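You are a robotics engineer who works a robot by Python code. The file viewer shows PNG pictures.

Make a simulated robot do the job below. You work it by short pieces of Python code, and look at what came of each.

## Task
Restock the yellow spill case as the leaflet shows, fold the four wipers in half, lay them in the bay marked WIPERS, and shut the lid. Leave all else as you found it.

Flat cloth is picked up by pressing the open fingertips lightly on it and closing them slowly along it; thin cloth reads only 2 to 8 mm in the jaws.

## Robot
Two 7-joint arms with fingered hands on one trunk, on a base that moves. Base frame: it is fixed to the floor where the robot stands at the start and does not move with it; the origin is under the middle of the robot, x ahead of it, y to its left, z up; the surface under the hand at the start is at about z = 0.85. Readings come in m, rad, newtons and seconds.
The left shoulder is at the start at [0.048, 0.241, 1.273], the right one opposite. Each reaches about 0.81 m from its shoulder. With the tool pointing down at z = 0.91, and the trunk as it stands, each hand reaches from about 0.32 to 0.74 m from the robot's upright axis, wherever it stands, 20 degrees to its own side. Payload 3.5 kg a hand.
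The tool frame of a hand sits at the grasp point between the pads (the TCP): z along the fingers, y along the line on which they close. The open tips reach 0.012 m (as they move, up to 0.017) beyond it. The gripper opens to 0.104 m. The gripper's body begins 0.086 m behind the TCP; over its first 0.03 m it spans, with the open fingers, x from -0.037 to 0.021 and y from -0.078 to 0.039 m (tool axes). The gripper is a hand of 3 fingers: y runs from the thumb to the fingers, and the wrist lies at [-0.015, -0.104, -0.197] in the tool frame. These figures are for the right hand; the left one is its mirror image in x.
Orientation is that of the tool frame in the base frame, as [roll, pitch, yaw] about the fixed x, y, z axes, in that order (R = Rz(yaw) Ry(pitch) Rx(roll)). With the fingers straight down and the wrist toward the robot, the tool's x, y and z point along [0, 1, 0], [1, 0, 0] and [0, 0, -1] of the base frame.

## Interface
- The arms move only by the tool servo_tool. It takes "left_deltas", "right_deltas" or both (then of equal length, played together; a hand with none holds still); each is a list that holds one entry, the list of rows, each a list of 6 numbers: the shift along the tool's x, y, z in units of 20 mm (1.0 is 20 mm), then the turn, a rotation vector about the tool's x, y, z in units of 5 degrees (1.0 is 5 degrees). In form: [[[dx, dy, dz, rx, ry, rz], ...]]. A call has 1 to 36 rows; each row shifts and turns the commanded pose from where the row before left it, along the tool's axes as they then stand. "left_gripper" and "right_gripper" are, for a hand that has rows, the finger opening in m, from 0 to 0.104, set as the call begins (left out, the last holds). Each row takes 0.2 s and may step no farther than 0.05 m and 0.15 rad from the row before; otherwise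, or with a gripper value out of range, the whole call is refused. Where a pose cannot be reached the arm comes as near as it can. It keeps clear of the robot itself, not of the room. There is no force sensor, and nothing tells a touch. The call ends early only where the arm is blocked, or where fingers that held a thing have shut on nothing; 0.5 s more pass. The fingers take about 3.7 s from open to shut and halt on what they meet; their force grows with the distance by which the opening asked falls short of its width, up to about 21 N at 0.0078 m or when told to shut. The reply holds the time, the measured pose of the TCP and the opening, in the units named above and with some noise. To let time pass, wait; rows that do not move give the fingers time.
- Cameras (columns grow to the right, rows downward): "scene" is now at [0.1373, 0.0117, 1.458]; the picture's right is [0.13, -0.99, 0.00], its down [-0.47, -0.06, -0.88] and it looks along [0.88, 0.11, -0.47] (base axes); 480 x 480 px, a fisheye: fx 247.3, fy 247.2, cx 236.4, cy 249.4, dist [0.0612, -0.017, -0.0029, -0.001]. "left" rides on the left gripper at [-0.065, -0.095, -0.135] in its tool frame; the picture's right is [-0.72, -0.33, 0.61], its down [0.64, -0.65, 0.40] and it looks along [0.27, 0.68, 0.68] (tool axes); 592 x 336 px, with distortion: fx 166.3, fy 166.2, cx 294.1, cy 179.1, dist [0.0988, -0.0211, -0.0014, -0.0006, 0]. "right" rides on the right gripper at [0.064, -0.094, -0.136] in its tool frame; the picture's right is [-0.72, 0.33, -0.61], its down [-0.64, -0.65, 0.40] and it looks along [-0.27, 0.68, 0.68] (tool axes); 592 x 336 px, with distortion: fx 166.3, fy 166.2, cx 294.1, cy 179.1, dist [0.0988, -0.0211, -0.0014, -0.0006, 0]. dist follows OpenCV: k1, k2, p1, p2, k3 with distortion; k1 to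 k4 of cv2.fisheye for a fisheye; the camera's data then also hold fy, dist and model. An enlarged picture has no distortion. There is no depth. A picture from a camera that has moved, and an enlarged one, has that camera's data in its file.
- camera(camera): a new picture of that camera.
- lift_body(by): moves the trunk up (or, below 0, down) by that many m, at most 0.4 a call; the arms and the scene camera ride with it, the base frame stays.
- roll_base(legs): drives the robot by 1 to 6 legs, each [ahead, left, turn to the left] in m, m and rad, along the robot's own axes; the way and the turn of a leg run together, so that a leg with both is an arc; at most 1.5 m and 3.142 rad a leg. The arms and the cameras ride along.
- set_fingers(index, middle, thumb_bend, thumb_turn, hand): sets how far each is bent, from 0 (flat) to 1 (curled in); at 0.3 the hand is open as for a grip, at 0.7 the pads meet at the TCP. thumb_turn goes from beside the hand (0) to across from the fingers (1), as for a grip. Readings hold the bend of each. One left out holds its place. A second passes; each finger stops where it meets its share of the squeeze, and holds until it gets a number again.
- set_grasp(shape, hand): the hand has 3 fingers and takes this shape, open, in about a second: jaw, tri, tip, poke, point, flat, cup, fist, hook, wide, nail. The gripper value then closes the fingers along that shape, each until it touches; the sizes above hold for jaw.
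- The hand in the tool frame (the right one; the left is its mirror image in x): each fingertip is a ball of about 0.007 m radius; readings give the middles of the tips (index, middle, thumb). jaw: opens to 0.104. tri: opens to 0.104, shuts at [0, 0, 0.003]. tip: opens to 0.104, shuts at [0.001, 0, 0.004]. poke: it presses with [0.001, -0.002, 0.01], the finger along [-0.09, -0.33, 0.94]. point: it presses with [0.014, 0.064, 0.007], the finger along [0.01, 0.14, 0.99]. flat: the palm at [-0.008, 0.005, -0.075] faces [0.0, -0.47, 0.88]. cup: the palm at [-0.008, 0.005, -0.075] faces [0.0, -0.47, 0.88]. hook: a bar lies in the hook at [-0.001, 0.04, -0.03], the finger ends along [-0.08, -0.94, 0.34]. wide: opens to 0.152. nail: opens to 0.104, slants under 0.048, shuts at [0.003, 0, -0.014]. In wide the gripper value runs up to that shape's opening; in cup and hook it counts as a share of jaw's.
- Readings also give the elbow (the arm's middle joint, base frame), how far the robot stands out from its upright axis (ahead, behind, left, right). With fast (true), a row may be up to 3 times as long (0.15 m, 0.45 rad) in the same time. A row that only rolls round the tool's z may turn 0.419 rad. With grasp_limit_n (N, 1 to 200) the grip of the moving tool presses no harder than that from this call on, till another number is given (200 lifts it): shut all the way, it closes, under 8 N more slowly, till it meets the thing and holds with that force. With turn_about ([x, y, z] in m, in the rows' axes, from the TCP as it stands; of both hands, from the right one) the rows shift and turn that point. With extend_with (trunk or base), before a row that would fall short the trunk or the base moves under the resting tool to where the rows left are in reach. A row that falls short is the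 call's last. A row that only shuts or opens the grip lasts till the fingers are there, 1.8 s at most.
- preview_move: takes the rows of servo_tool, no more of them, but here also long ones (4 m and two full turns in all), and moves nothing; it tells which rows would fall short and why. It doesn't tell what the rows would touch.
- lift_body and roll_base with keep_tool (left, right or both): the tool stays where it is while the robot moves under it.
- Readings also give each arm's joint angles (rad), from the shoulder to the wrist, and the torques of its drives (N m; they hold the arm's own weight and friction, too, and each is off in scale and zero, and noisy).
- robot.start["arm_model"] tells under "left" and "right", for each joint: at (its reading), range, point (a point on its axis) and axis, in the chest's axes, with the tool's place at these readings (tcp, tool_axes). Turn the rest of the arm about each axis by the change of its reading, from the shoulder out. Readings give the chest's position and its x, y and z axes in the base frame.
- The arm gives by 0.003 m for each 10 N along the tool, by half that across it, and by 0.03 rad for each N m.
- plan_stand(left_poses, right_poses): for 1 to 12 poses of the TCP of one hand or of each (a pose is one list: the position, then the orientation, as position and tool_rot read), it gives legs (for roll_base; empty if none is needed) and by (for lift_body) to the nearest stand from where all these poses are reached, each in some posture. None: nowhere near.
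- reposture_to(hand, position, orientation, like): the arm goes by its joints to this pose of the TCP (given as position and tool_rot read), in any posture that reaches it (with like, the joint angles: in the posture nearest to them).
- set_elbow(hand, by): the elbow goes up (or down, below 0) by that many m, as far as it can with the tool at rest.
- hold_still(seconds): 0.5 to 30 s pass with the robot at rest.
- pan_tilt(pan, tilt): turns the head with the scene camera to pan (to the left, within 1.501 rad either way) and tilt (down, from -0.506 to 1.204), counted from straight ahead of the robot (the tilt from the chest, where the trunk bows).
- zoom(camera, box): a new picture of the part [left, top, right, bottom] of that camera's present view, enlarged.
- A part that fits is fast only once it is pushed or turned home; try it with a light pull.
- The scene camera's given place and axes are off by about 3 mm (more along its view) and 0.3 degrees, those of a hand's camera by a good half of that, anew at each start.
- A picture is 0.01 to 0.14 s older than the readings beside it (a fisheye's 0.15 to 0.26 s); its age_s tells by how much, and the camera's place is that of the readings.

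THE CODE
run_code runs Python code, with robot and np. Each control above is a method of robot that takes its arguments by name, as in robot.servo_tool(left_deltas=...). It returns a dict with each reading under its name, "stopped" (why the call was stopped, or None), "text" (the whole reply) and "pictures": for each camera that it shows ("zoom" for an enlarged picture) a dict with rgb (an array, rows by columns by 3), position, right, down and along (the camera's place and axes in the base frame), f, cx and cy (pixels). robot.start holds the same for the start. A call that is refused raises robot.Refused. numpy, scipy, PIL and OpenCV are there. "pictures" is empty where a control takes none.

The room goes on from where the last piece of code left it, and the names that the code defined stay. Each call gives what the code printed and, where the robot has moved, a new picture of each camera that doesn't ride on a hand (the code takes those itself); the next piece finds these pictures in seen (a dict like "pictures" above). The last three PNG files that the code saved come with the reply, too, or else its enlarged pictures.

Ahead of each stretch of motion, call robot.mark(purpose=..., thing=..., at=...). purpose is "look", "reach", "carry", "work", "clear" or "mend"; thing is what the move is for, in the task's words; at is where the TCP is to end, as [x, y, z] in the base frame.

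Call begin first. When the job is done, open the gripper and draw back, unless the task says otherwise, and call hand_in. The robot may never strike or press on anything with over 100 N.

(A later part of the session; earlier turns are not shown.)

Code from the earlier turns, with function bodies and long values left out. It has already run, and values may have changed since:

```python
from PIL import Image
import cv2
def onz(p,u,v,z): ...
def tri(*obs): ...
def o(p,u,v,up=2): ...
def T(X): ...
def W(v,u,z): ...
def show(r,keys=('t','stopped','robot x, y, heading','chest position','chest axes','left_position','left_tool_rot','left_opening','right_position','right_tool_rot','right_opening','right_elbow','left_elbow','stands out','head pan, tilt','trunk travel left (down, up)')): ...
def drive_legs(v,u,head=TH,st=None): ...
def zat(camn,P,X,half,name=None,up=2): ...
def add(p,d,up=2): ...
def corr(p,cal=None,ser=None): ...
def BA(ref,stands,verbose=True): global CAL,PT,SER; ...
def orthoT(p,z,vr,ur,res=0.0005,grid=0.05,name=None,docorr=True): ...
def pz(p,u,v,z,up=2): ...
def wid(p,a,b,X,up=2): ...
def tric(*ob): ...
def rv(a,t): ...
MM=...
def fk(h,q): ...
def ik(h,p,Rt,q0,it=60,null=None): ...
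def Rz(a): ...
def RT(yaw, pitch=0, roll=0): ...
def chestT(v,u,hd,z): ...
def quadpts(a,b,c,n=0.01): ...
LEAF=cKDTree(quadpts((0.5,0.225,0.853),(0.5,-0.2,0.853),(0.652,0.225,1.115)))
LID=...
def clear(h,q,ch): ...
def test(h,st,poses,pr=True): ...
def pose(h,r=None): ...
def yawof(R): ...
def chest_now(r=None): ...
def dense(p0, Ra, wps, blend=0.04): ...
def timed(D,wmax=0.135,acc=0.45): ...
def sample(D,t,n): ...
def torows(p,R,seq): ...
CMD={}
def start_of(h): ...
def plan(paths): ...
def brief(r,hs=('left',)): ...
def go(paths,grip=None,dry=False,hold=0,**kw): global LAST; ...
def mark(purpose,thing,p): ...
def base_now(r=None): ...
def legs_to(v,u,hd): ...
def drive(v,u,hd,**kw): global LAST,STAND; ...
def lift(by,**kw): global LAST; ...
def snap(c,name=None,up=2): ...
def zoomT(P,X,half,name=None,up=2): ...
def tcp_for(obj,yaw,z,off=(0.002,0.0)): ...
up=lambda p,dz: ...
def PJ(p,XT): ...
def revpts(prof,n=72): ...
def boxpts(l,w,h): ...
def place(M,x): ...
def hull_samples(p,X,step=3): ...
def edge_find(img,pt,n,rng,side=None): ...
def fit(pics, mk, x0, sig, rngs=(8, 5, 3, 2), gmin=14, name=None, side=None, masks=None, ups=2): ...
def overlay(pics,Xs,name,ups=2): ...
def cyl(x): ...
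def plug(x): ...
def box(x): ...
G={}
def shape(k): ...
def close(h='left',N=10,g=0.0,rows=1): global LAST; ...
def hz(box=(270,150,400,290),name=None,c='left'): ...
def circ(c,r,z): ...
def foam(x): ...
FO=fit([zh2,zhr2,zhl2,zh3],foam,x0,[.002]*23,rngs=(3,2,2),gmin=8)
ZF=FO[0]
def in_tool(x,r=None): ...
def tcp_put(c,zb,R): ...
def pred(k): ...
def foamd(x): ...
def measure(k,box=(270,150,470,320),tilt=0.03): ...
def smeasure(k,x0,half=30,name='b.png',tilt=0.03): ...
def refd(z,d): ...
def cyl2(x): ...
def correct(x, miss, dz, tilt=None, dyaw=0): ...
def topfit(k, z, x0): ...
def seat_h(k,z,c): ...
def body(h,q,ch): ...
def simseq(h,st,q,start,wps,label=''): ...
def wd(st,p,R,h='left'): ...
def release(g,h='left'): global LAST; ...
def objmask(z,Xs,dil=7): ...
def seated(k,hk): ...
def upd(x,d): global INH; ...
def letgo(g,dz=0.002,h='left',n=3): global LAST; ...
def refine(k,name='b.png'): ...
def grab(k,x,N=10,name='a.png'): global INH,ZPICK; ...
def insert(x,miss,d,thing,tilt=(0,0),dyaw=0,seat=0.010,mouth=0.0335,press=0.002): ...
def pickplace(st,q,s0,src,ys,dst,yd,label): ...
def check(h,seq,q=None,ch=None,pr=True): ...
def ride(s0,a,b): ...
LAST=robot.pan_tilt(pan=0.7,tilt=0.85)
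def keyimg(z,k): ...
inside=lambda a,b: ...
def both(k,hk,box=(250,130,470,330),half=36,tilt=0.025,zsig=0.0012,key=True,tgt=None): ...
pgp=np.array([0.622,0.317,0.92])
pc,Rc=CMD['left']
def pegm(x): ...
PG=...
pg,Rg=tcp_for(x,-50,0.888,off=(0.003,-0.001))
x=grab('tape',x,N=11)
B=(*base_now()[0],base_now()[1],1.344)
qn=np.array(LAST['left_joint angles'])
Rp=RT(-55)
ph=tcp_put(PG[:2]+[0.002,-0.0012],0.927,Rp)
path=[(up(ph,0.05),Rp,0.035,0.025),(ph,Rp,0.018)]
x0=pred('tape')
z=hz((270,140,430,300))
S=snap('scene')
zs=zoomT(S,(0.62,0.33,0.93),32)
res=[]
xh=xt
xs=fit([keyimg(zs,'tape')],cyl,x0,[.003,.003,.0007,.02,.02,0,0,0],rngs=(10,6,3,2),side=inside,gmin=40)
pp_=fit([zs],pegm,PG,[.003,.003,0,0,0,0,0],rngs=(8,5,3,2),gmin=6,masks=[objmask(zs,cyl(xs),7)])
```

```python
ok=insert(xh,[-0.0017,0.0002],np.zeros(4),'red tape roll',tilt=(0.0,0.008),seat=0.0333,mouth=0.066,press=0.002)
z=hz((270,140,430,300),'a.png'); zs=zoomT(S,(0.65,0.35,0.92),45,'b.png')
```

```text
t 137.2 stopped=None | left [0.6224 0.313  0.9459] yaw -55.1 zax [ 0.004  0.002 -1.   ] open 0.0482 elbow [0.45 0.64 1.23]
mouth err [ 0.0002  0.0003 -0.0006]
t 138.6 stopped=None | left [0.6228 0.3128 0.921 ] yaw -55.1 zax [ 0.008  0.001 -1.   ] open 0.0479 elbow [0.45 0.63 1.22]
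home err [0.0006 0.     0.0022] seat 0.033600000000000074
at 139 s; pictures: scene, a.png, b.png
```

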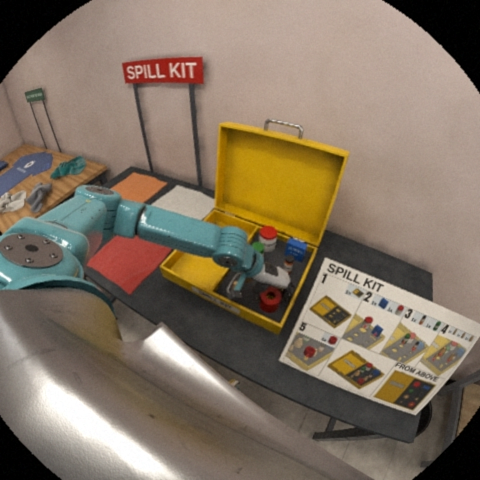

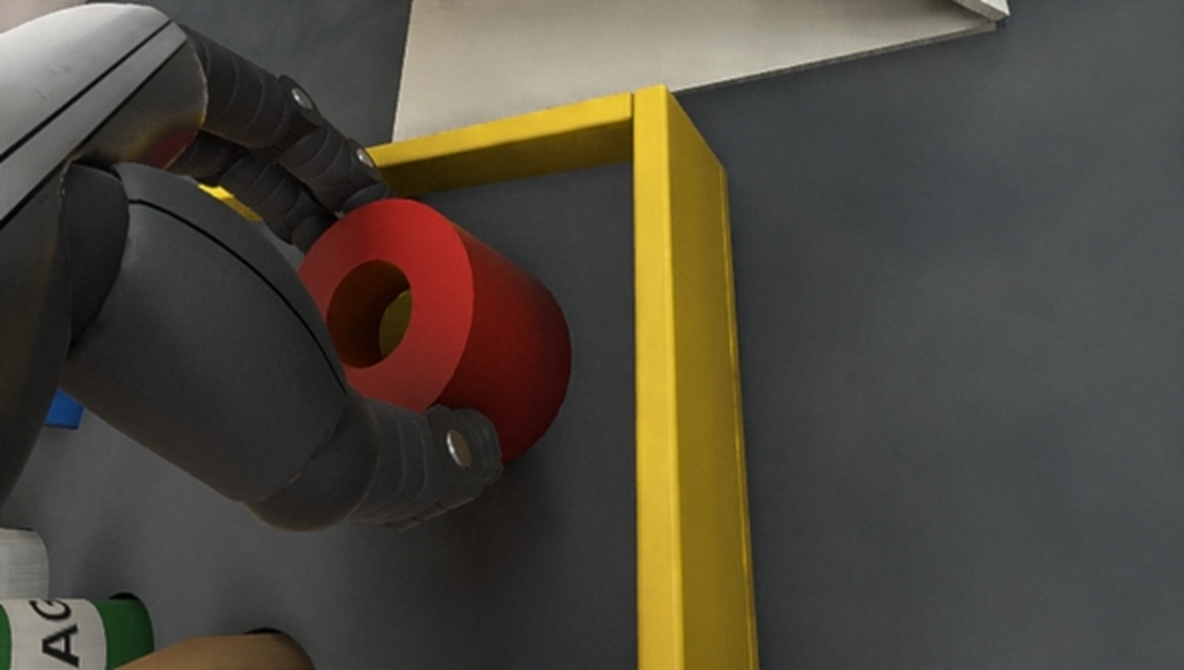

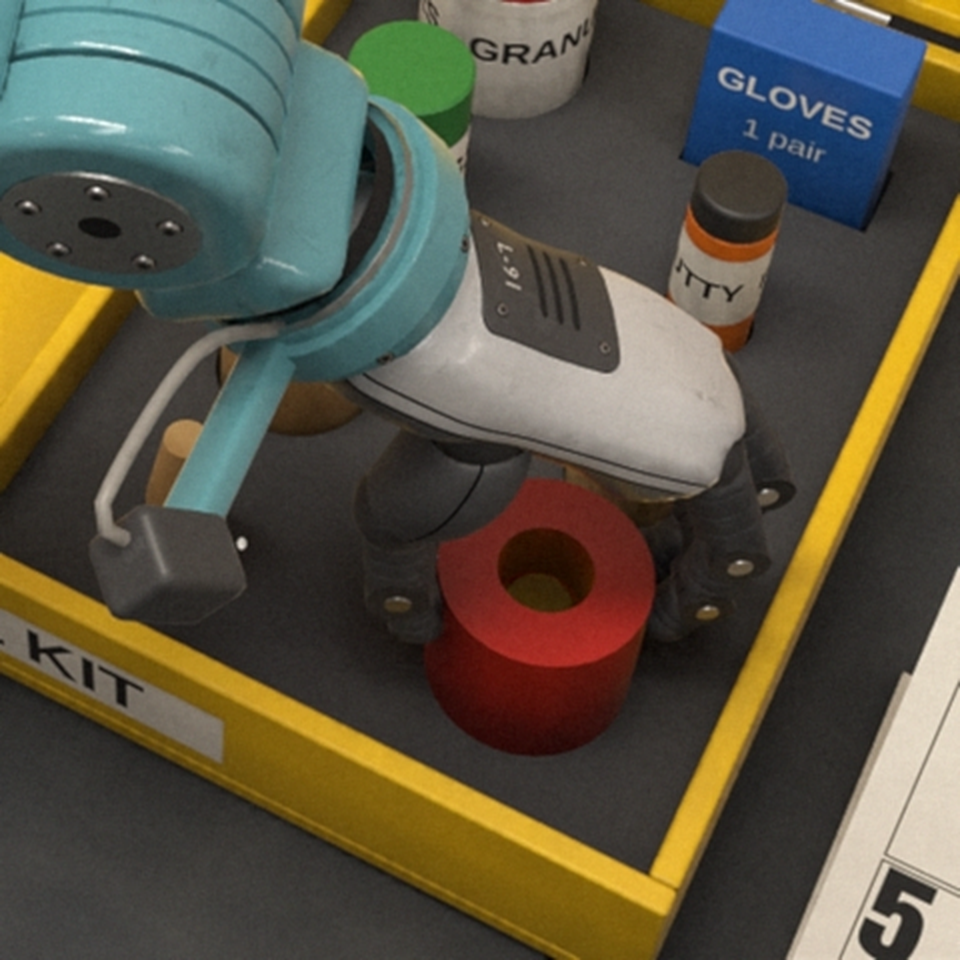

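```python
pc,Rc=CMD['left']
mark('clear','red tape roll',up(pc,0.12))
letgo(0.066,0.002,n=3)
def chestT(v,u,hd,z):
    pit=np.interp(z,[1.1,1.274,1.344,1.424,1.47],[0.17,0.0793,0.0440,0.0183,0]); Rc=Rz(np.radians(hd))@rv(np.array([0,1.,0]),pit)
    return np.array([v,u,z])+Rz(np.radians(hd))@np.array([0.36*np.sin(pit),0,0]),Rc
def pair(c,ang,z,half=0.09,tl=-12,tr=12):
    n=Rz(np.radians(ang))@np.array([0,1.,0]); c=np.array([c[0],c[1],z])
    return {'left':(c+half*n,RT(ang+tl)),'right':(c-half*n,RT(ang+tr))}
def sim2(st,Q,seqs,label=''):
    ch=chestT(*st) if not isinstance(st[0],np.ndarray) else st; Q=dict(Q); o_=[]
    for i in range(len(seqs['left'])):
        Bs={};e_=[];cl=[]
        for h in ('left','right'):
            p,R=seqs[h][i]; Q[h],e=ik(h,ch[1].T@(p-ch[0]),ch[1].T@R,Q[h],it=25); Bs[h],P=body(h,Q[h],ch); e_.append(e)
            cl.append(min((LEAF.query(Bs[h][:,:3])[0]-Bs[h][:,3]).min(),(LID.query(Bs[h][:,:3])[0]-Bs[h][:,3]).min()))
        a,b=Bs['left'],Bs['right']; dd=(np.linalg.norm(a[:,None,:3]-b[None,:,:3],axis=2)-a[:,None,3]-b[None,:,3]).min()
        o_.append((*e_,min(cl),dd,-Q['left'][5],Q['right'][5]))
    o_=np.array(o_); print('%-8s ik %.3f %.3f env %.3f arms %.3f j6 L %.2f..%.2f R %.2f..%.2f'%(label,o_[:,0].max(),o_[:,1].max(),o_[:,2].min(),o_[:,3].min(),o_[:,4].min(),o_[:,4].max(),o_[:,5].min(),o_[:,5].max()),'L',Q['left'].round(1),'R',Q['right'].round(1))
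    return Q
def pseq(keys,n=8):
    # keys: (v,u,ang,z,half,tl,tr)
    K=np.array(keys,float); out={'left':[],'right':[]}
    for i in range(len(K)-1):
        for t in np.linspace(0,1,n+1)[1:]:
            k=K[i]+t*(K[i+1]-K[i]); P=pair(k[:2],*k[2:])
            for h in out: out[h].append(P[h])
    return out
Q0={h:MM[h]['at'].copy() for h in MM}
for zc_,lay in [(1.27,(0.24,0.74,-25)),(1.27,(0.24,0.78,-35)),(1.22,(0.23,0.74,-28))]:
    print(zc_,lay)
    Q=sim2((0.11,0.78,0,zc_),Q0,pseq([(0.56,0.8,0,1.1,.15,0,0),(0.575,0.84,0,0.865,.09,-12,12)]),'pick red')
    Q=sim2((0.11,0.78,0,zc_),Q,pseq([(0.575,0.84,0,0.865,.09,-12,12),(0.575,0.88,-10,1.04,.09,-12,12)]),'lift')
    Q=sim2((*lay,zc_),Q,pseq([(0.71,0.72,lay[2]-10,1.04,.09,-12,12),(0.7225,0.70,-90,1.02,.09,0,22)]),'turn')
    Q=sim2((*lay,zc_),Q,pseq([(0.7225,0.70,-90,1.02,.09,0,22),(0.7225,0.56,-90,0.95,.09,0,22),(0.7225,0.515,-90,0.905,.09,0,22)]),'lay')
    Q=sim2((0.24,0.82,0,zc_),Q0,pseq([(0.7,0.82,0,1.1,.15,0,0),(0.875,0.84,0,0.865,.09,-12,12)]),'pick wht')
    Q=sim2((0.24,1.03,0,zc_),Q0,pseq([(0.7,1.03,0,1.1,.15,0,0),(0.875,1.14,0,0.865,.09,-12,12)]),'pick org')
```

```text
t 139.7 stopped=None | left [0.623  0.3127 0.9199] yaw -55.1 zax [ 0.006  0.004 -1.   ] open 0.0655 elbow [0.45 0.63 1.22]
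1.27 (0.24, 0.74, -25)
pick red ik 0.000 0.000 env 0.240 arms 0.040 j6 L 1.05..1.54 R 1.22..1.65 L [ 1.1  0.8 -1.6  1.9  0.4 -1.   1.3] R [ 1.1  0.4 -1.6  1.8 -2.7  1.2 -1.8]
lift     ik 0.000 0.000 env 0.256 arms 0.040 j6 L 1.05..1.10 R 1.30..1.76 L [ 1.5  1.  -1.5  2.1  1.  -1.1  0.8] R [ 1.4  0.2 -1.4  1.9 -2.5  1.8 -1.7]
turn     ik 0.000 0.039 env 0.076 arms 0.024 j6 L 0.88..0.99 R 1.90..1.99 L [ 1.5  0.9 -1.4  1.5  1.8 -1.  -0.6] R [ 1.6 -0.4 -1.7  1.3 -2.   2.  -0.7]
lay      ik 0.000 0.000 env 0.042 arms 0.040 j6 L 0.85..0.97 R 1.70..1.98 L [ 1.3  0.1 -1.4  0.6  1.8 -0.9 -0.8] R [ 1.5  0.1 -1.9  1.6 -2.2  1.7 -0.7]
pick wht ik 0.000 0.000 env 0.055 arms 0.040 j6 L 0.76..1.53 R 0.80..1.57 L [ 1.2  0.3 -1.5  1.   0.8 -0.8  0.8] R [ 1.2  0.2 -1.5  0.9 -2.4  0.8 -2.4]
pick org ik 0.000 0.000 env 0.266 arms 0.040 j6 L 0.69..1.51 R 0.76..1.58 L [ 1.2  0.5 -1.5  1.1  0.9 -0.7  0.6] R [ 1.2 -0.1 -1.5  0.5 -2.4  0.8 -2.4]
1.27 (0.24, 0.78, -35)
pick red ik 0.000 0.000 env 0.240 arms 0.040 j6 L 1.05..1.54 R 1.22..1.65 L [ 1.1  0.8 -1.6  1.9  0.4 -1.   1.3] R [ 1.1  0.4 -1.6  1.8 -2.7  1.2 -1.8]
lift     ik 0.000 0.000 env 0.256 arms 0.040 j6 L 1.05..1.10 R 1.30..1.76 L [ 1.5  1.  -1.5  2.1  1.  -1.1  0.8] R [ 1.4  0.2 -1.4  1.9 -2.5  1.8 -1.7]
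turn     ik 0.000 0.079 env 0.077 arms 0.027 j6 L 0.86..0.92 R 1.89..1.99 L [ 1.4  1.1 -1.5  1.6  1.7 -0.9 -0.5] R [ 1.5 -0.4 -1.6  1.3 -2.2  2.  -0.9]
lay      ik 0.000 0.038 env 0.042 arms 0.029 j6 L 0.78..0.90 R 1.67..1.98 L [ 1.3  0.3 -1.5  0.9  1.7 -0.8 -0.6] R [ 1.4  0.  -1.8  1.5 -2.4  1.7 -1. ]
pick wht ik 0.000 0.000 env 0.055 arms 0.040 j6 L 0.76..1.53 R 0.80..1.57 L [ 1.2  0.3 -1.5  1.   0.8 -0.8  0.8] R [ 1.2  0.2 -1.5  0.9 -2.4  0.8 -2.4]
pick org ik 0.000 0.000 env 0.266 arms 0.040 j6 L 0.69..1.51 R 0.76..1.58 L [ 1.2  0.5 -1.5  1.1  0.9 -0.7  0.6] R [ 1.2 -0.1 -1.5  0.5 -2.4  0.8 -2.4]
1.22 (0.23, 0.74, -28)
pick red ik 0.000 0.000 env 0.218 arms 0.040 j6 L 1.16..1.63 R 1.34..1.74 L [ 1.2  0.8 -1.5  2.1  0.5 -1.2  1.2] R [ 1.2  0.4 -1.6  1.9 -2.7  1.3 -1.8]
lift     ik 0.000 0.000 env 0.231 arms 0.040 j6 L 1.17..1.22 R 1.41..1.84 L [ 1.6  1.  -1.4  2.1  1.1 -1.2  0.8] R [ 1.5  0.2 -1.3  2.  -2.3  1.8 -1.6]
turn     ik 0.000 0.090 env 0.076 arms 0.020 j6 L 1.02..1.11 R 1.95..1.99 L [ 1.5  1.  -1.3  1.6  1.8 -1.1 -0.5] R [ 1.8 -0.4 -1.6  1.3 -1.9  2.  -0.8]
lay      ik 0.000 0.049 env 0.042 arms 0.022 j6 L 0.91..1.08 R 1.74..1.99 L [ 1.4  0.3 -1.4  0.9  1.7 -0.9 -0.6] R [ 1.6  0.  -1.9  1.6 -2.1  1.7 -0.8]
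pick wht ik 0.000 0.000 env 0.055 arms 0.040 j6 L 0.91..1.62 R 0.95..1.66 L [ 1.3  0.4 -1.5  1.2  0.8 -0.9  0.8] R [ 1.3  0.3 -1.4  1.1 -2.4  1.  -2.3]
pick org ik 0.000 0.000 env 0.266 arms 0.040 j6 L 0.83..1.61 R 0.95..1.68 L [ 1.3  0.6 -1.4  1.3  0.9 -0.8  0.6] R [ 1.3 -0.  -1.5  0.9 -2.4  0.9 -2.3]
at 140 s; pictures: scene
```

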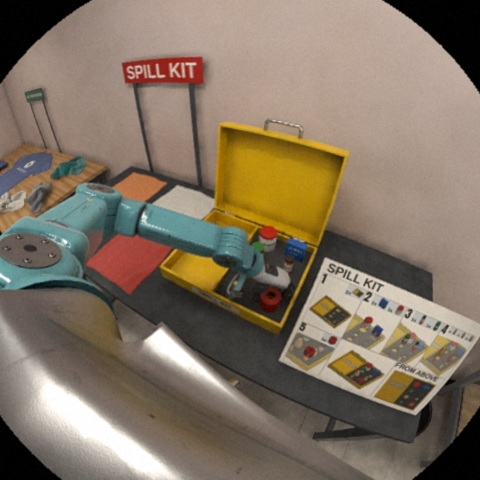

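```python
import itertools,time
t0=time.time(); out=[]
keys=[(0.7225,0.72,-90,1.0,.09,0,22),(0.7225,0.515,-90,0.905,.09,0,22)]
ql=np.array([1.3,0.3,-1.4,0.9,1.7,-0.9,-0.7]); qr=np.array([1.4,0.1,-1.8,1.5,-2.2,1.7,-0.8])
for zc_,u_,hd in itertools.product([1.27,1.31,1.35],[0.7,0.78,0.86,0.94],[-20,-30,-40,-50]):
    ch=chestT(0.24,u_,hd,zc_); m=[];info=[]
    for k in keys:
        P=pair(k[:2],*k[2:])
        for h,q0 in (('left',ql),('right',qr)):
            p,R=P[h]; q,e=ik(h,ch[1].T@(p-ch[0]),ch[1].T@R,q0,it=30)
            mg=np.minimum(q-MM[h]['rng'][:,0],MM[h]['rng'][:,1]-q); mg[3]=min(mg[3],(q[3]-0.3)); m.append(mg.min()-e*20); info.append((h[0],int(mg.argmin())+1,round(mg.min(),2)))
    out.append((min(m),zc_,u_,hd,info))
out.sort(key=lambda a:-a[0])
for a in out[:10]: print(round(a[0],2),a[1:4],[(i[0],i[1],float(i[2])) for i in a[4]])
print(time.time()-t0)
```

```text
-0.32 (1.27, 0.86, -40) [('l', 4, 0.9), ('r', 2, 0.02), ('l', 4, 0.02), ('r', 2, 0.44)]
-0.76 (1.27, 0.94, -50) [('l', 4, 0.91), ('r', 2, 0.02), ('l', 4, -0.2), ('r', 2, 0.29)]
-0.91 (1.31, 0.86, -40) [('l', 4, 0.98), ('r', 2, 0.02), ('l', 4, -0.2), ('r', 2, 0.4)]
-1.17 (1.27, 0.78, -30) [('l', 4, 0.95), ('r', 2, 0.02), ('l', 4, 0.29), ('r', 6, 0.35)]
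-1.17 (1.27, 0.78, -20) [('l', 6, 0.99), ('r', 6, 0.02), ('l', 4, -0.2), ('r', 6, 0.29)]
-1.27 (1.31, 0.78, -30) [('l', 4, 1.04), ('r', 2, 0.02), ('l', 4, -0.2), ('r', 6, 0.44)]
-1.46 (1.35, 0.78, -30) [('l', 4, 1.07), ('r', 2, 0.02), ('l', 4, -0.2), ('r', 2, 0.42)]
-1.51 (1.31, 0.94, -50) [('l', 4, 0.99), ('r', 2, 0.02), ('l', 4, -0.2), ('r', 2, 0.22)]
-1.55 (1.27, 0.86, -30) [('l', 6, 1.06), ('r', 6, 0.08), ('l', 4, -0.2), ('r', 6, 0.47)]
-1.7 (1.35, 0.86, -40) [('l', 4, 1.09), ('r', 2, 0.02), ('l', 4, -0.2), ('r', 2, 0.34)]
0.49672627449035645
at 140 s; pictures: none, as the robot has not moved
```

```python
out=[]
for tr in (22,30):
  keys=[(0.7225,0.60,-90,0.99,.09,5,tr),(0.7225,0.515,-90,0.905,.09,5,tr)]
  for zc_,u_,hd in itertools.product([1.25,1.28,1.31],[0.7,0.74,0.78,0.82,0.86],[-20,-25,-30,-35,-40]):
    ch=chestT(0.24,u_,hd,zc_); m=[];info=[]
    for k in keys:
        P=pair(k[:2],*k[2:])
        for h,q0 in (('left',ql),('right',qr)):
            p,R=P[h]; q,e=ik(h,ch[1].T@(p-ch[0]),ch[1].T@R,q0,it=30)
            mg=np.minimum(q-MM[h]['rng'][:,0],MM[h]['rng'][:,1]-q); mg[3]=min(mg[3],(q[3]-0.3)); m.append(mg.min()-e*20); info.append((h[0],int(mg.argmin())+1,round(mg.min(),2)))
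    out.append((min(m),tr,zc_,u_,hd,info))
out.sort(key=lambda a:-a[0])
for a in out[:14]: print(round(a[0],2),a[1:5],[(i[0],i[1],float(i[2])) for i in a[5]])
```

```text
0.33 (30, 1.25, 0.86, -40) [('l', 4, 1.02), ('r', 6, 0.33), ('l', 4, 0.38), ('r', 2, 0.51)]
0.26 (30, 1.25, 0.82, -40) [('l', 4, 1.05), ('r', 2, 0.26), ('l', 4, 0.68), ('r', 2, 0.43)]
0.26 (30, 1.28, 0.82, -35) [('l', 4, 0.97), ('r', 6, 0.29), ('l', 4, 0.26), ('r', 5, 0.49)]
0.26 (22, 1.25, 0.86, -40) [('l', 4, 1.02), ('r', 6, 0.26), ('l', 4, 0.38), ('r', 2, 0.46)]
0.25 (30, 1.28, 0.82, -40) [('l', 3, 1.1), ('r', 2, 0.25), ('l', 4, 0.54), ('r', 2, 0.4)]
0.25 (30, 1.28, 0.78, -35) [('l', 4, 1.1), ('r', 2, 0.25), ('l', 4, 0.59), ('r', 2, 0.42)]
0.24 (30, 1.31, 0.82, -40) [('l', 4, 1.03), ('r', 2, 0.24), ('l', 4, 0.34), ('r', 2, 0.37)]
0.24 (30, 1.25, 0.82, -35) [('l', 2, 1.03), ('r', 6, 0.24), ('l', 4, 0.46), ('r', 6, 0.48)]
0.23 (30, 1.31, 0.78, -35) [('l', 4, 1.04), ('r', 2, 0.23), ('l', 4, 0.41), ('r', 2, 0.4)]
0.22 (22, 1.28, 0.82, -35) [('l', 4, 0.97), ('r', 6, 0.22), ('l', 4, 0.26), ('r', 6, 0.47)]
0.22 (30, 1.31, 0.74, -30) [('l', 4, 1.03), ('r', 2, 0.22), ('l', 4, 0.45), ('r', 2, 0.4)]
0.21 (30, 1.28, 0.78, -30) [('l', 2, 0.98), ('r', 6, 0.21), ('l', 4, 0.34), ('r', 6, 0.44)]
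0.21 (22, 1.28, 0.82, -40) [('l', 3, 1.1), ('r', 2, 0.21), ('l', 4, 0.54), ('r', 2, 0.36)]
0.21 (22, 1.25, 0.82, -40) [('l', 4, 1.05), ('r', 6, 0.21), ('l', 4, 0.68), ('r', 2, 0.38)]
at 140 s; pictures: none, as the robot has not moved
```

```python
go({'left':[(up(pc,0.085),RT(-55),0.035,0.03),(np.array([0.62,0.36,1.13]),RT(-30),0.042)]})
mark('reach','red wiper',(0.575,0.93,0.865))
drive(0.125,0.84,0)
lift(-0.064)
LAST=robot.pan_tilt(pan=0.0,tilt=0.9)
S=snap('scene')
zA=zoomT(S,(0.58,0.84,0.855),80,'a.png')
zB=zoomT(S,(0.72,0.42,0.9),48,'b.png')
```

```text
t 141.5 stopped=None | left [0.6197 0.3605 1.1304] yaw -29.8 zax [ 0.001 -0.005 -1.   ] open 0.0662 elbow [0.42 0.68 1.31]
base (array([0.1266, 0.8314]), np.float64(-0.20685488682725467))
t 145.4 stopped=None | left [0.5284 1.0734 1.1301] yaw -18.9 zax [ 0.003 -0.003 -1.   ] open 0.0662 elbow [0.27 1.35 1.31] | right [0.5789 0.6237 1.255 ] yaw 0.0 zax [ 0.002 -0.002 -1.   ] open 0.1037 elbow [0.37 0.37 1.34]
chest [0.154  0.8313 1.2786]
t 146.7 stopped=None | left [0.5283 1.0729 1.0668] yaw -19.0 zax [ 0.003 -0.003 -1.   ] open 0.0662 elbow [0.28 1.35 1.2 ] | right [0.5784 0.6237 1.1916] yaw 0.0 zax [ 0.004 -0.002 -1.   ] open 0.1037 elbow [0.38 0.37 1.27]
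at 148 s; pictures: scene, a.png, b.png
```

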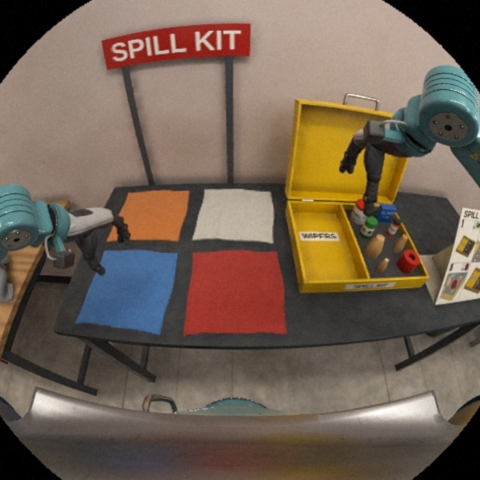

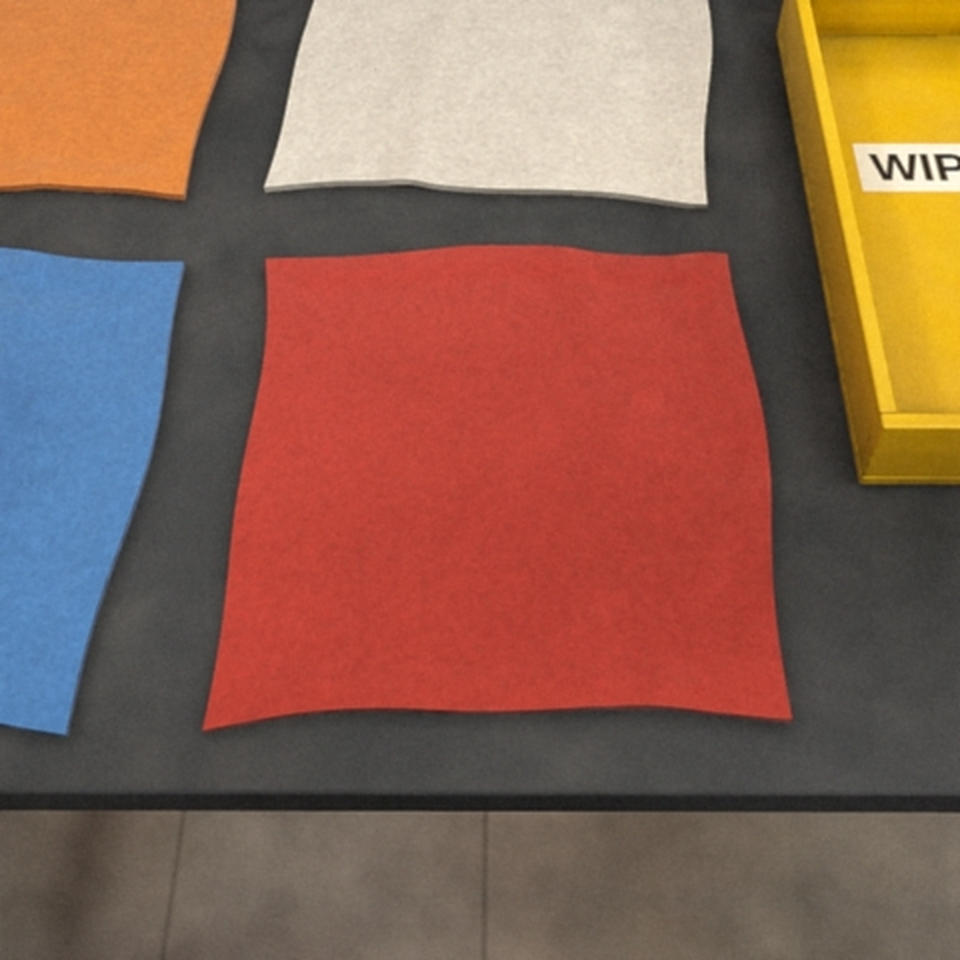

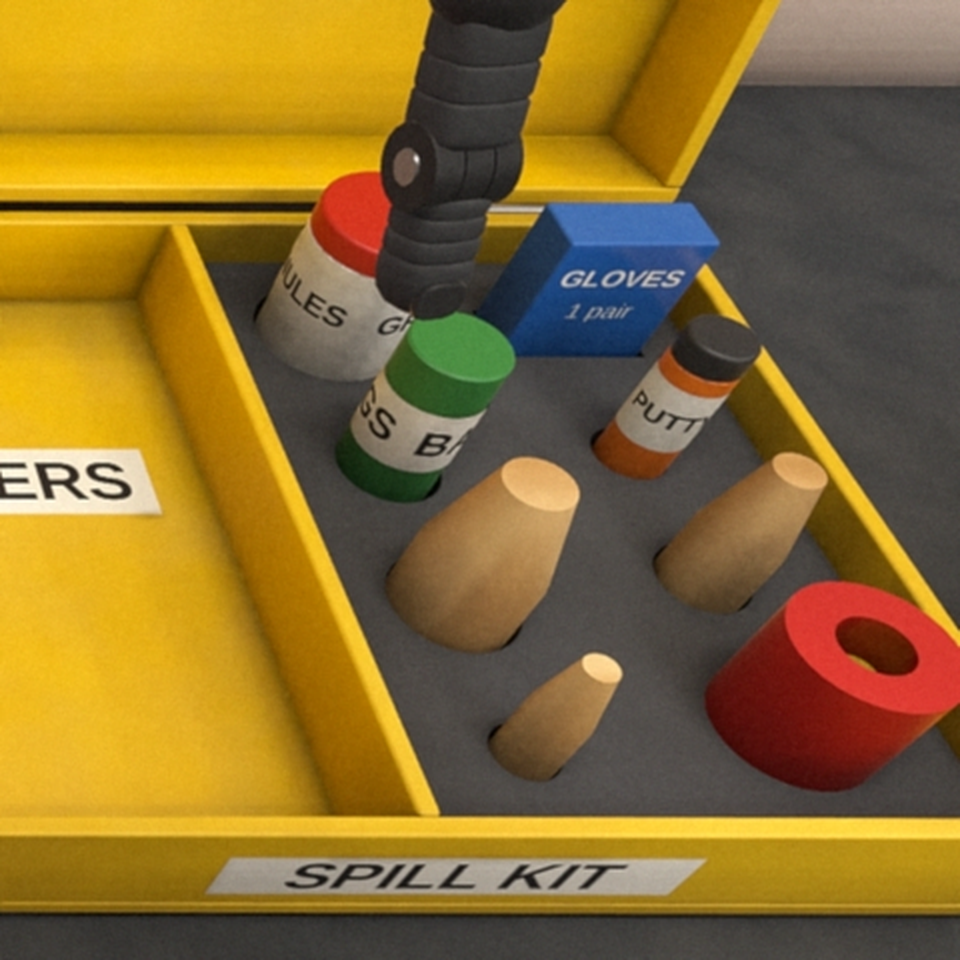

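```python
zW=zoomT(S,(0.87,0.84,0.855),55); zO=zoomT(S,(0.87,1.14,0.855),55); zBl=zoomT(S,(0.58,1.14,0.855),65); zBay=zoomT(S,(0.72,0.57,0.9),60)
def clothmask(im,k):
    a=im.astype(float); R,G_,B=a[...,0],a[...,1],a[...,2]
    m={'red':(R>1.7*G_)&(R>90)&(G_<1.35*B+12),'white':(a.min(2)>130)&(R-B<45),'blue':(B>R+35),'orange':(R>1.3*G_)&(G_>1.3*B)&(R>130)&(B>35)&(G_<0.68*R)}[k].astype(np.uint8)
    m=cv2.morphologyEx(m,cv2.MORPH_OPEN,np.ones((5,5),np.uint8)); n,lab,st,_=cv2.connectedComponentsWithStats(m)
    return lab==(1+np.argmax(st[1:,4]))
CL={}; ims=[]
for k,z,c in [('orange',zO,(0.87,1.14)),('white',zW,(0.87,0.84)),('blue',zBl,(0.575,1.14)),('red',zA,(0.575,0.84))]:
    vr=(c[0]-0.15,c[0]+0.15); ur=(c[1]-0.15,c[1]+0.15); im=orthoT(z,0.856,vr,ur,res=0.0005,grid=0); m=clothmask(im,k)
    vs=vr[1]-0.0005*np.arange(m.shape[0]); us=ur[1]-0.0005*np.arange(m.shape[1])
    uc=us[np.nonzero(m)[1]].mean(); vc=vs[np.nonzero(m)[0]].mean(); CL[k]=dict(c=(vc,uc)); s=''
    for h,du in (('left',0.09),('right',-0.09)):
        col=m[:,np.argmin(abs(us-uc-du))]; r=np.nonzero(col)[0]; CL[k][h]=((vs[r[0]]+vs[r[-1]])/2,uc+du); s+=' %s v %.3f..%.3f mid %.4f'%(h,vs[r[-1]],vs[r[0]],CL[k][h][0])
    row=np.nonzero(m[np.argmin(abs(vs-vc))])[0]; print(k,'c %.4f %.4f'%(vc,uc),s,'u at mid %.3f..%.3f'%(us[row[-1]],us[row[0]]))
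    cs,_=cv2.findContours(m.astype(np.uint8),cv2.RETR_EXTERNAL,cv2.CHAIN_APPROX_NONE); cv2.drawContours(im,cs,-1,(0,255,255),1); ims.append(im[:600,:600])
Image.fromarray(np.concatenate([np.concatenate(ims[:2],1),np.concatenate(ims[2:],1)])).save('a.png')
orthoT(zBay,0.904,(0.54,0.92),(0.44,0.70),res=0.0005,grid=0.05,name='b.png');
```

```text
orange c 0.8840 1.1202  left v 0.825..1.000 mid 0.9127 right v 0.744..0.996 mid 0.8700 u at mid 1.002..1.256
white c 0.8740 0.8304  left v 0.754..1.003 mid 0.8788 right v 0.740..0.991 mid 0.8655 u at mid 0.701..0.956
blue c 0.5782 1.1298  left v 0.458..0.706 mid 0.5820 right v 0.447..0.698 mid 0.5722 u at mid 1.001..1.257
red c 0.5783 0.8309  left v 0.451..0.701 mid 0.5760 right v 0.452..0.702 mid 0.5770 u at mid 0.702..0.957
at 148 s; pictures: a.png, b.png
```

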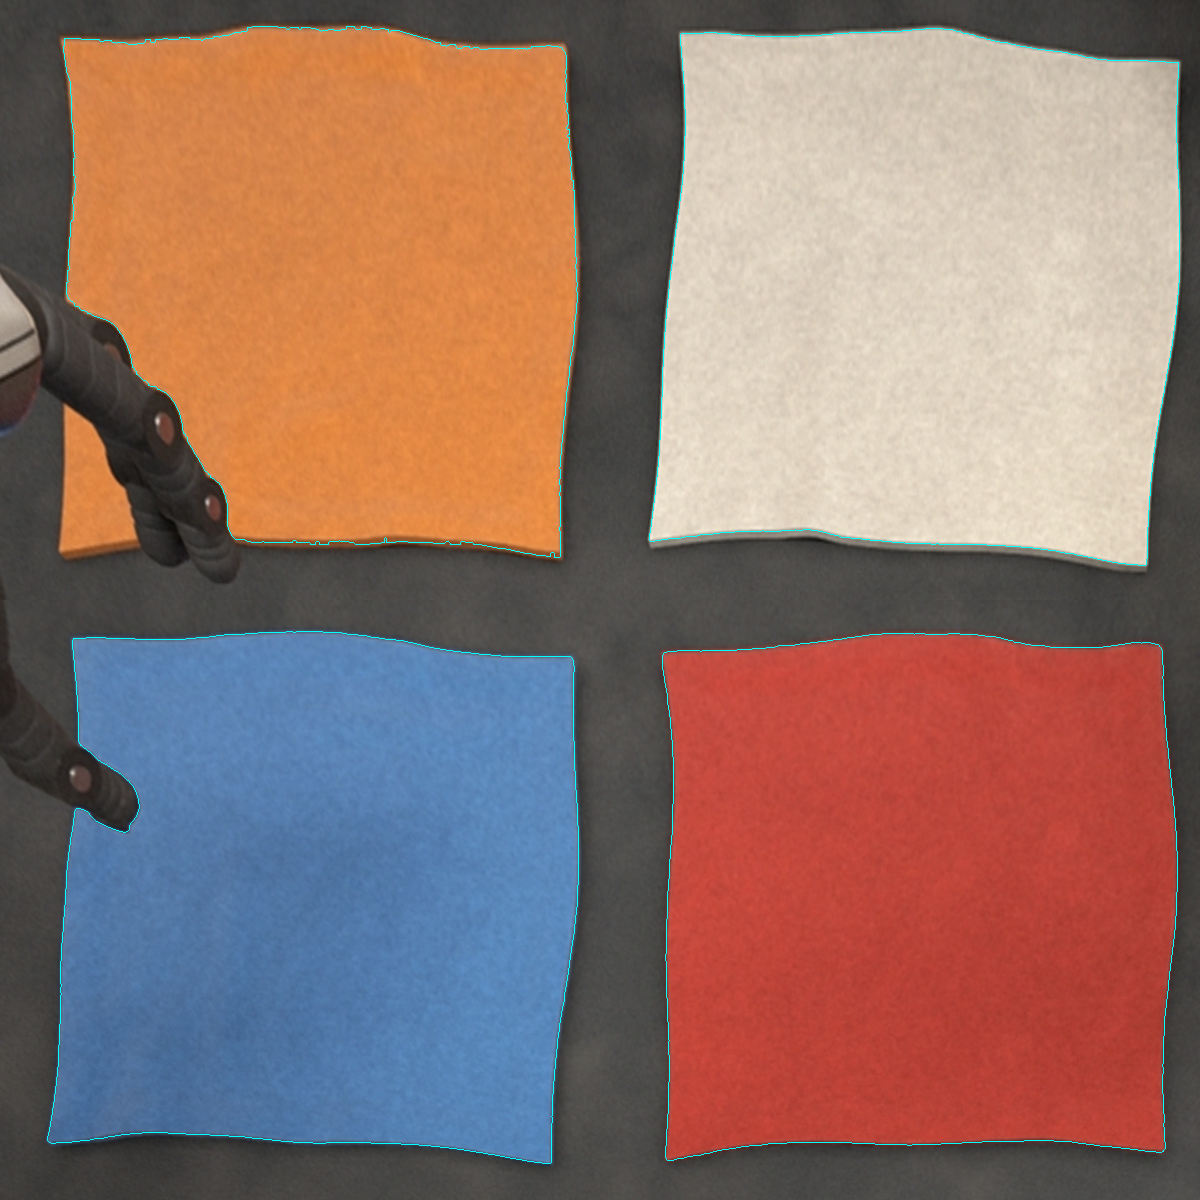

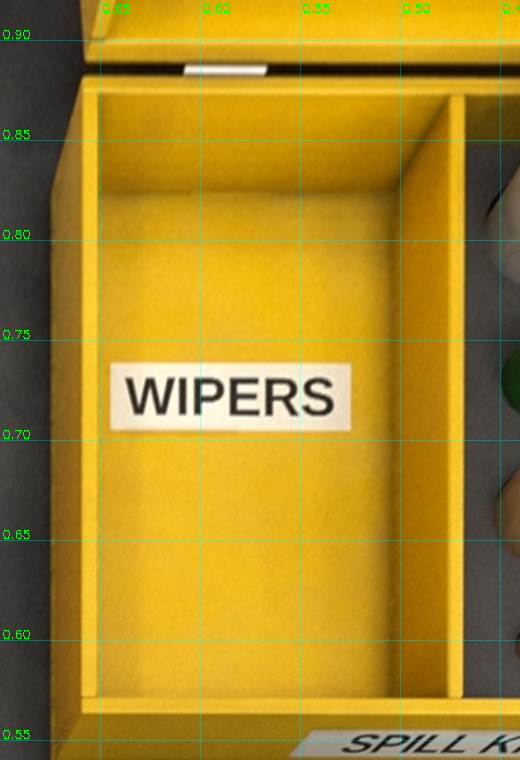

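```python
def pinch_poses(k,z,du=0.002):
    a=np.array([*CL[k]['left'],z])+[0,du,0]; b=np.array([*CL[k]['right'],z])+[0,du,0]
    ang=np.degrees(np.arctan2(-(a-b)[0],(a-b)[1]))
    return {'left':(a,RT(ang-10)),'right':(b,RT(ang+10))},ang
def Qnow(): return {h:np.array(LAST[h+'_joint angles']) for h in ('left','right')}
def check2(paths,label=''): return sim2(chest_now(),Qnow(),plan(paths),label)
def errs():
    for h in ('left','right'): print(h,'err',pose(h)[0]-CMD[h][0])
PP,ang=pinch_poses('red',0.8635)
paths={h:[(up(PP[h][0],0.09),PP[h][1],0.045,0.06),(up(PP[h][0],0.012),PP[h][1],0.03,0.004),(PP[h][0],PP[h][1],0.006)] for h in PP}
check2(paths); sq=plan(paths)
pv=robot.preview_move(**{h+'_deltas':[torows(*start_of(h),sq[h])] for h in sq})['text']; print(pv)
assert 'fall short' not in pv
mark('reach','red wiper',PP['left'][0])
go(paths,grip={'left':0.06,'right':0.06}); errs()
print(LAST['left_fingertips'],LAST['right_fingertips'])
zl_=hz((250,130,450,310),'a.png'); zr_=hz((140,130,340,310),'b.png',c='right')
```

```text
ik 0.000 0.000 env 0.259 arms 0.033 j6 L 1.29..1.52 R 1.21..1.73 L [ 0.7  0.5 -1.2  1.9  0.2 -1.3  1.1] R [ 1.   0.6 -1.5  1.9 -2.8  1.2 -1.9]
every row is in reach
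left fingertips at the last pose, as now bent (base frame): [[0.939, 0.569, 0.859], [0.949, 0.583, 0.859], [0.876, 0.62, 0.861]]
right fingertips at the last pose, as now bent (base frame): [[0.893, 0.423, 0.861], [0.89, 0.407, 0.86], [0.778, 0.447, 0.862]]
t 151.0 stopped=None | left [0.5758 0.9234 0.8646] yaw -9.7 zax [ 0.002  0.002 -1.   ] open 0.0601 elbow [0.34 1.2  1.06] | right [0.577  0.7432 0.865 ] yaw 10.1 zax [ 0.001  0.003 -1.   ] open 0.0598 elbow [0.39 0.45 1.11]
left err [-0.0002  0.0005  0.0011]
right err [-0.      0.0004  0.0015]
[[-0.0064, 0.0371, 0.0036], [0.0106, 0.0356, 0.0038], [-0.0008, -0.0382, 0.0032]] [[0.0063, 0.037, 0.0036], [-0.0105, 0.0365, 0.0047], [0.0001, -0.0378, 0.0028]]
at 151 s; pictures: scene, a.png, b.png
```

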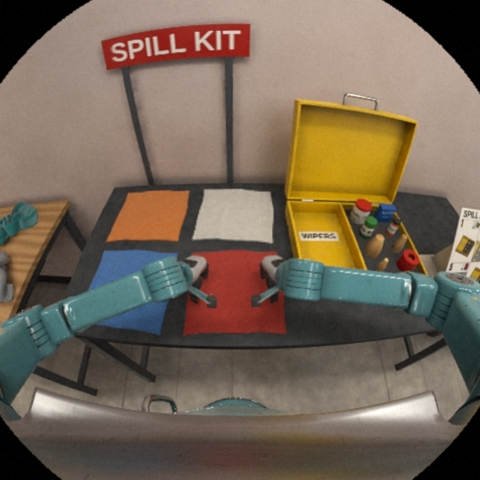

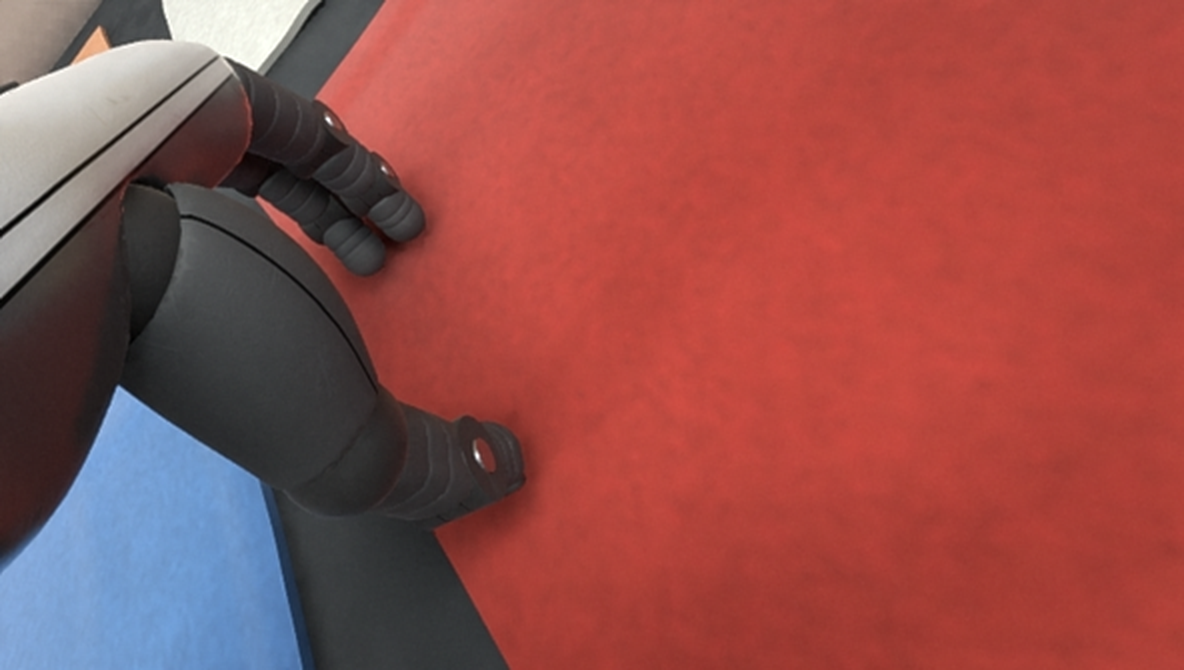

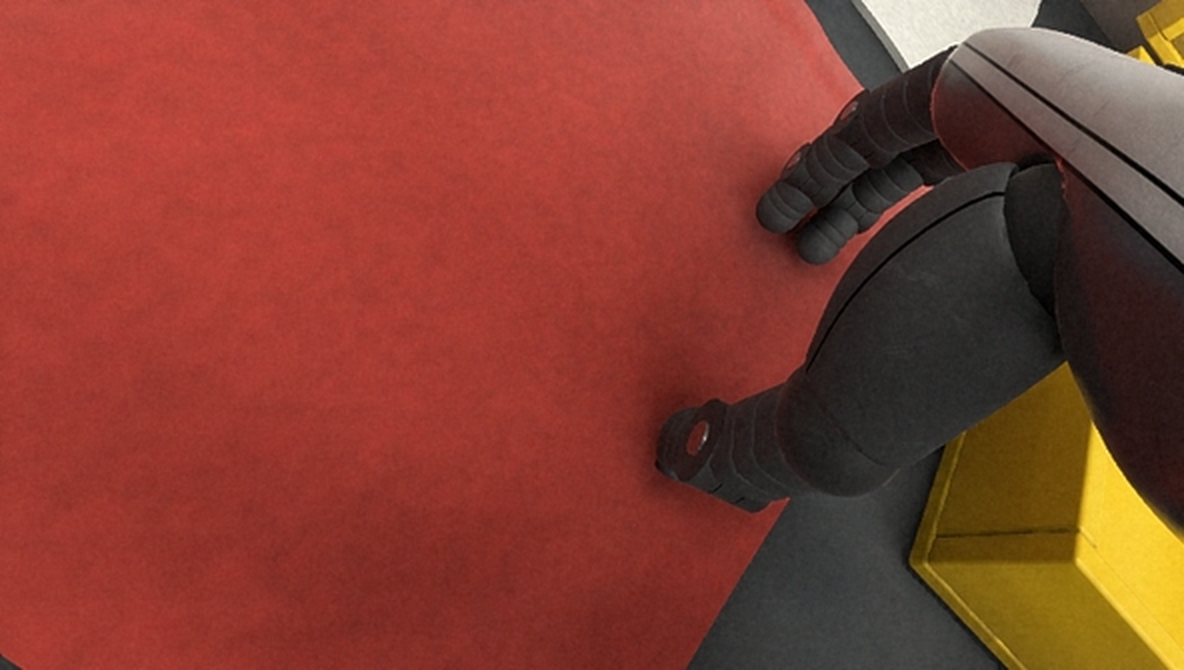

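```python
mark('work','red wiper',PP['left'][0])
go({h:[(up(PP[h][0],-0.0008),PP[h][1],0.006)] for h in PP},grip={'left':0.0,'right':0.0},hold=14,grasp_limit_n=7); errs()
print(LAST['left_fingertips'],LAST['right_fingertips'])
zl_=hz((250,130,450,310),'a.png'); zr_=hz((140,130,340,310),'b.png',c='right'); zoomT(snap('scene'),(0.58,0.84,0.855),80,'c.png');
```

```text
t 156.9 stopped=None | left [0.5765 0.9215 0.8658] yaw -9.7 zax [ 0.003 -0.005 -1.   ] open 0.0000 elbow [0.34 1.2  1.06] | right [0.5769 0.7442 0.8644] yaw 10.4 zax [ 0.006  0.001 -1.   ] open 0.0108 elbow [0.39 0.45 1.11]
left err [ 0.0005 -0.0014  0.0031]
right err [-0.0001  0.0014  0.0017]
[[-0.0061, 0.0021, 0.0041], [0.0108, 0.0016, 0.0033], [-0.0004, -0.0139, 0.0036]] [[0.0052, 0.0105, 0.003], [-0.0109, 0.0077, 0.0029], [0.0005, -0.0102, 0.0023]]
at 157 s; pictures: scene, a.png, b.png, c.png
```

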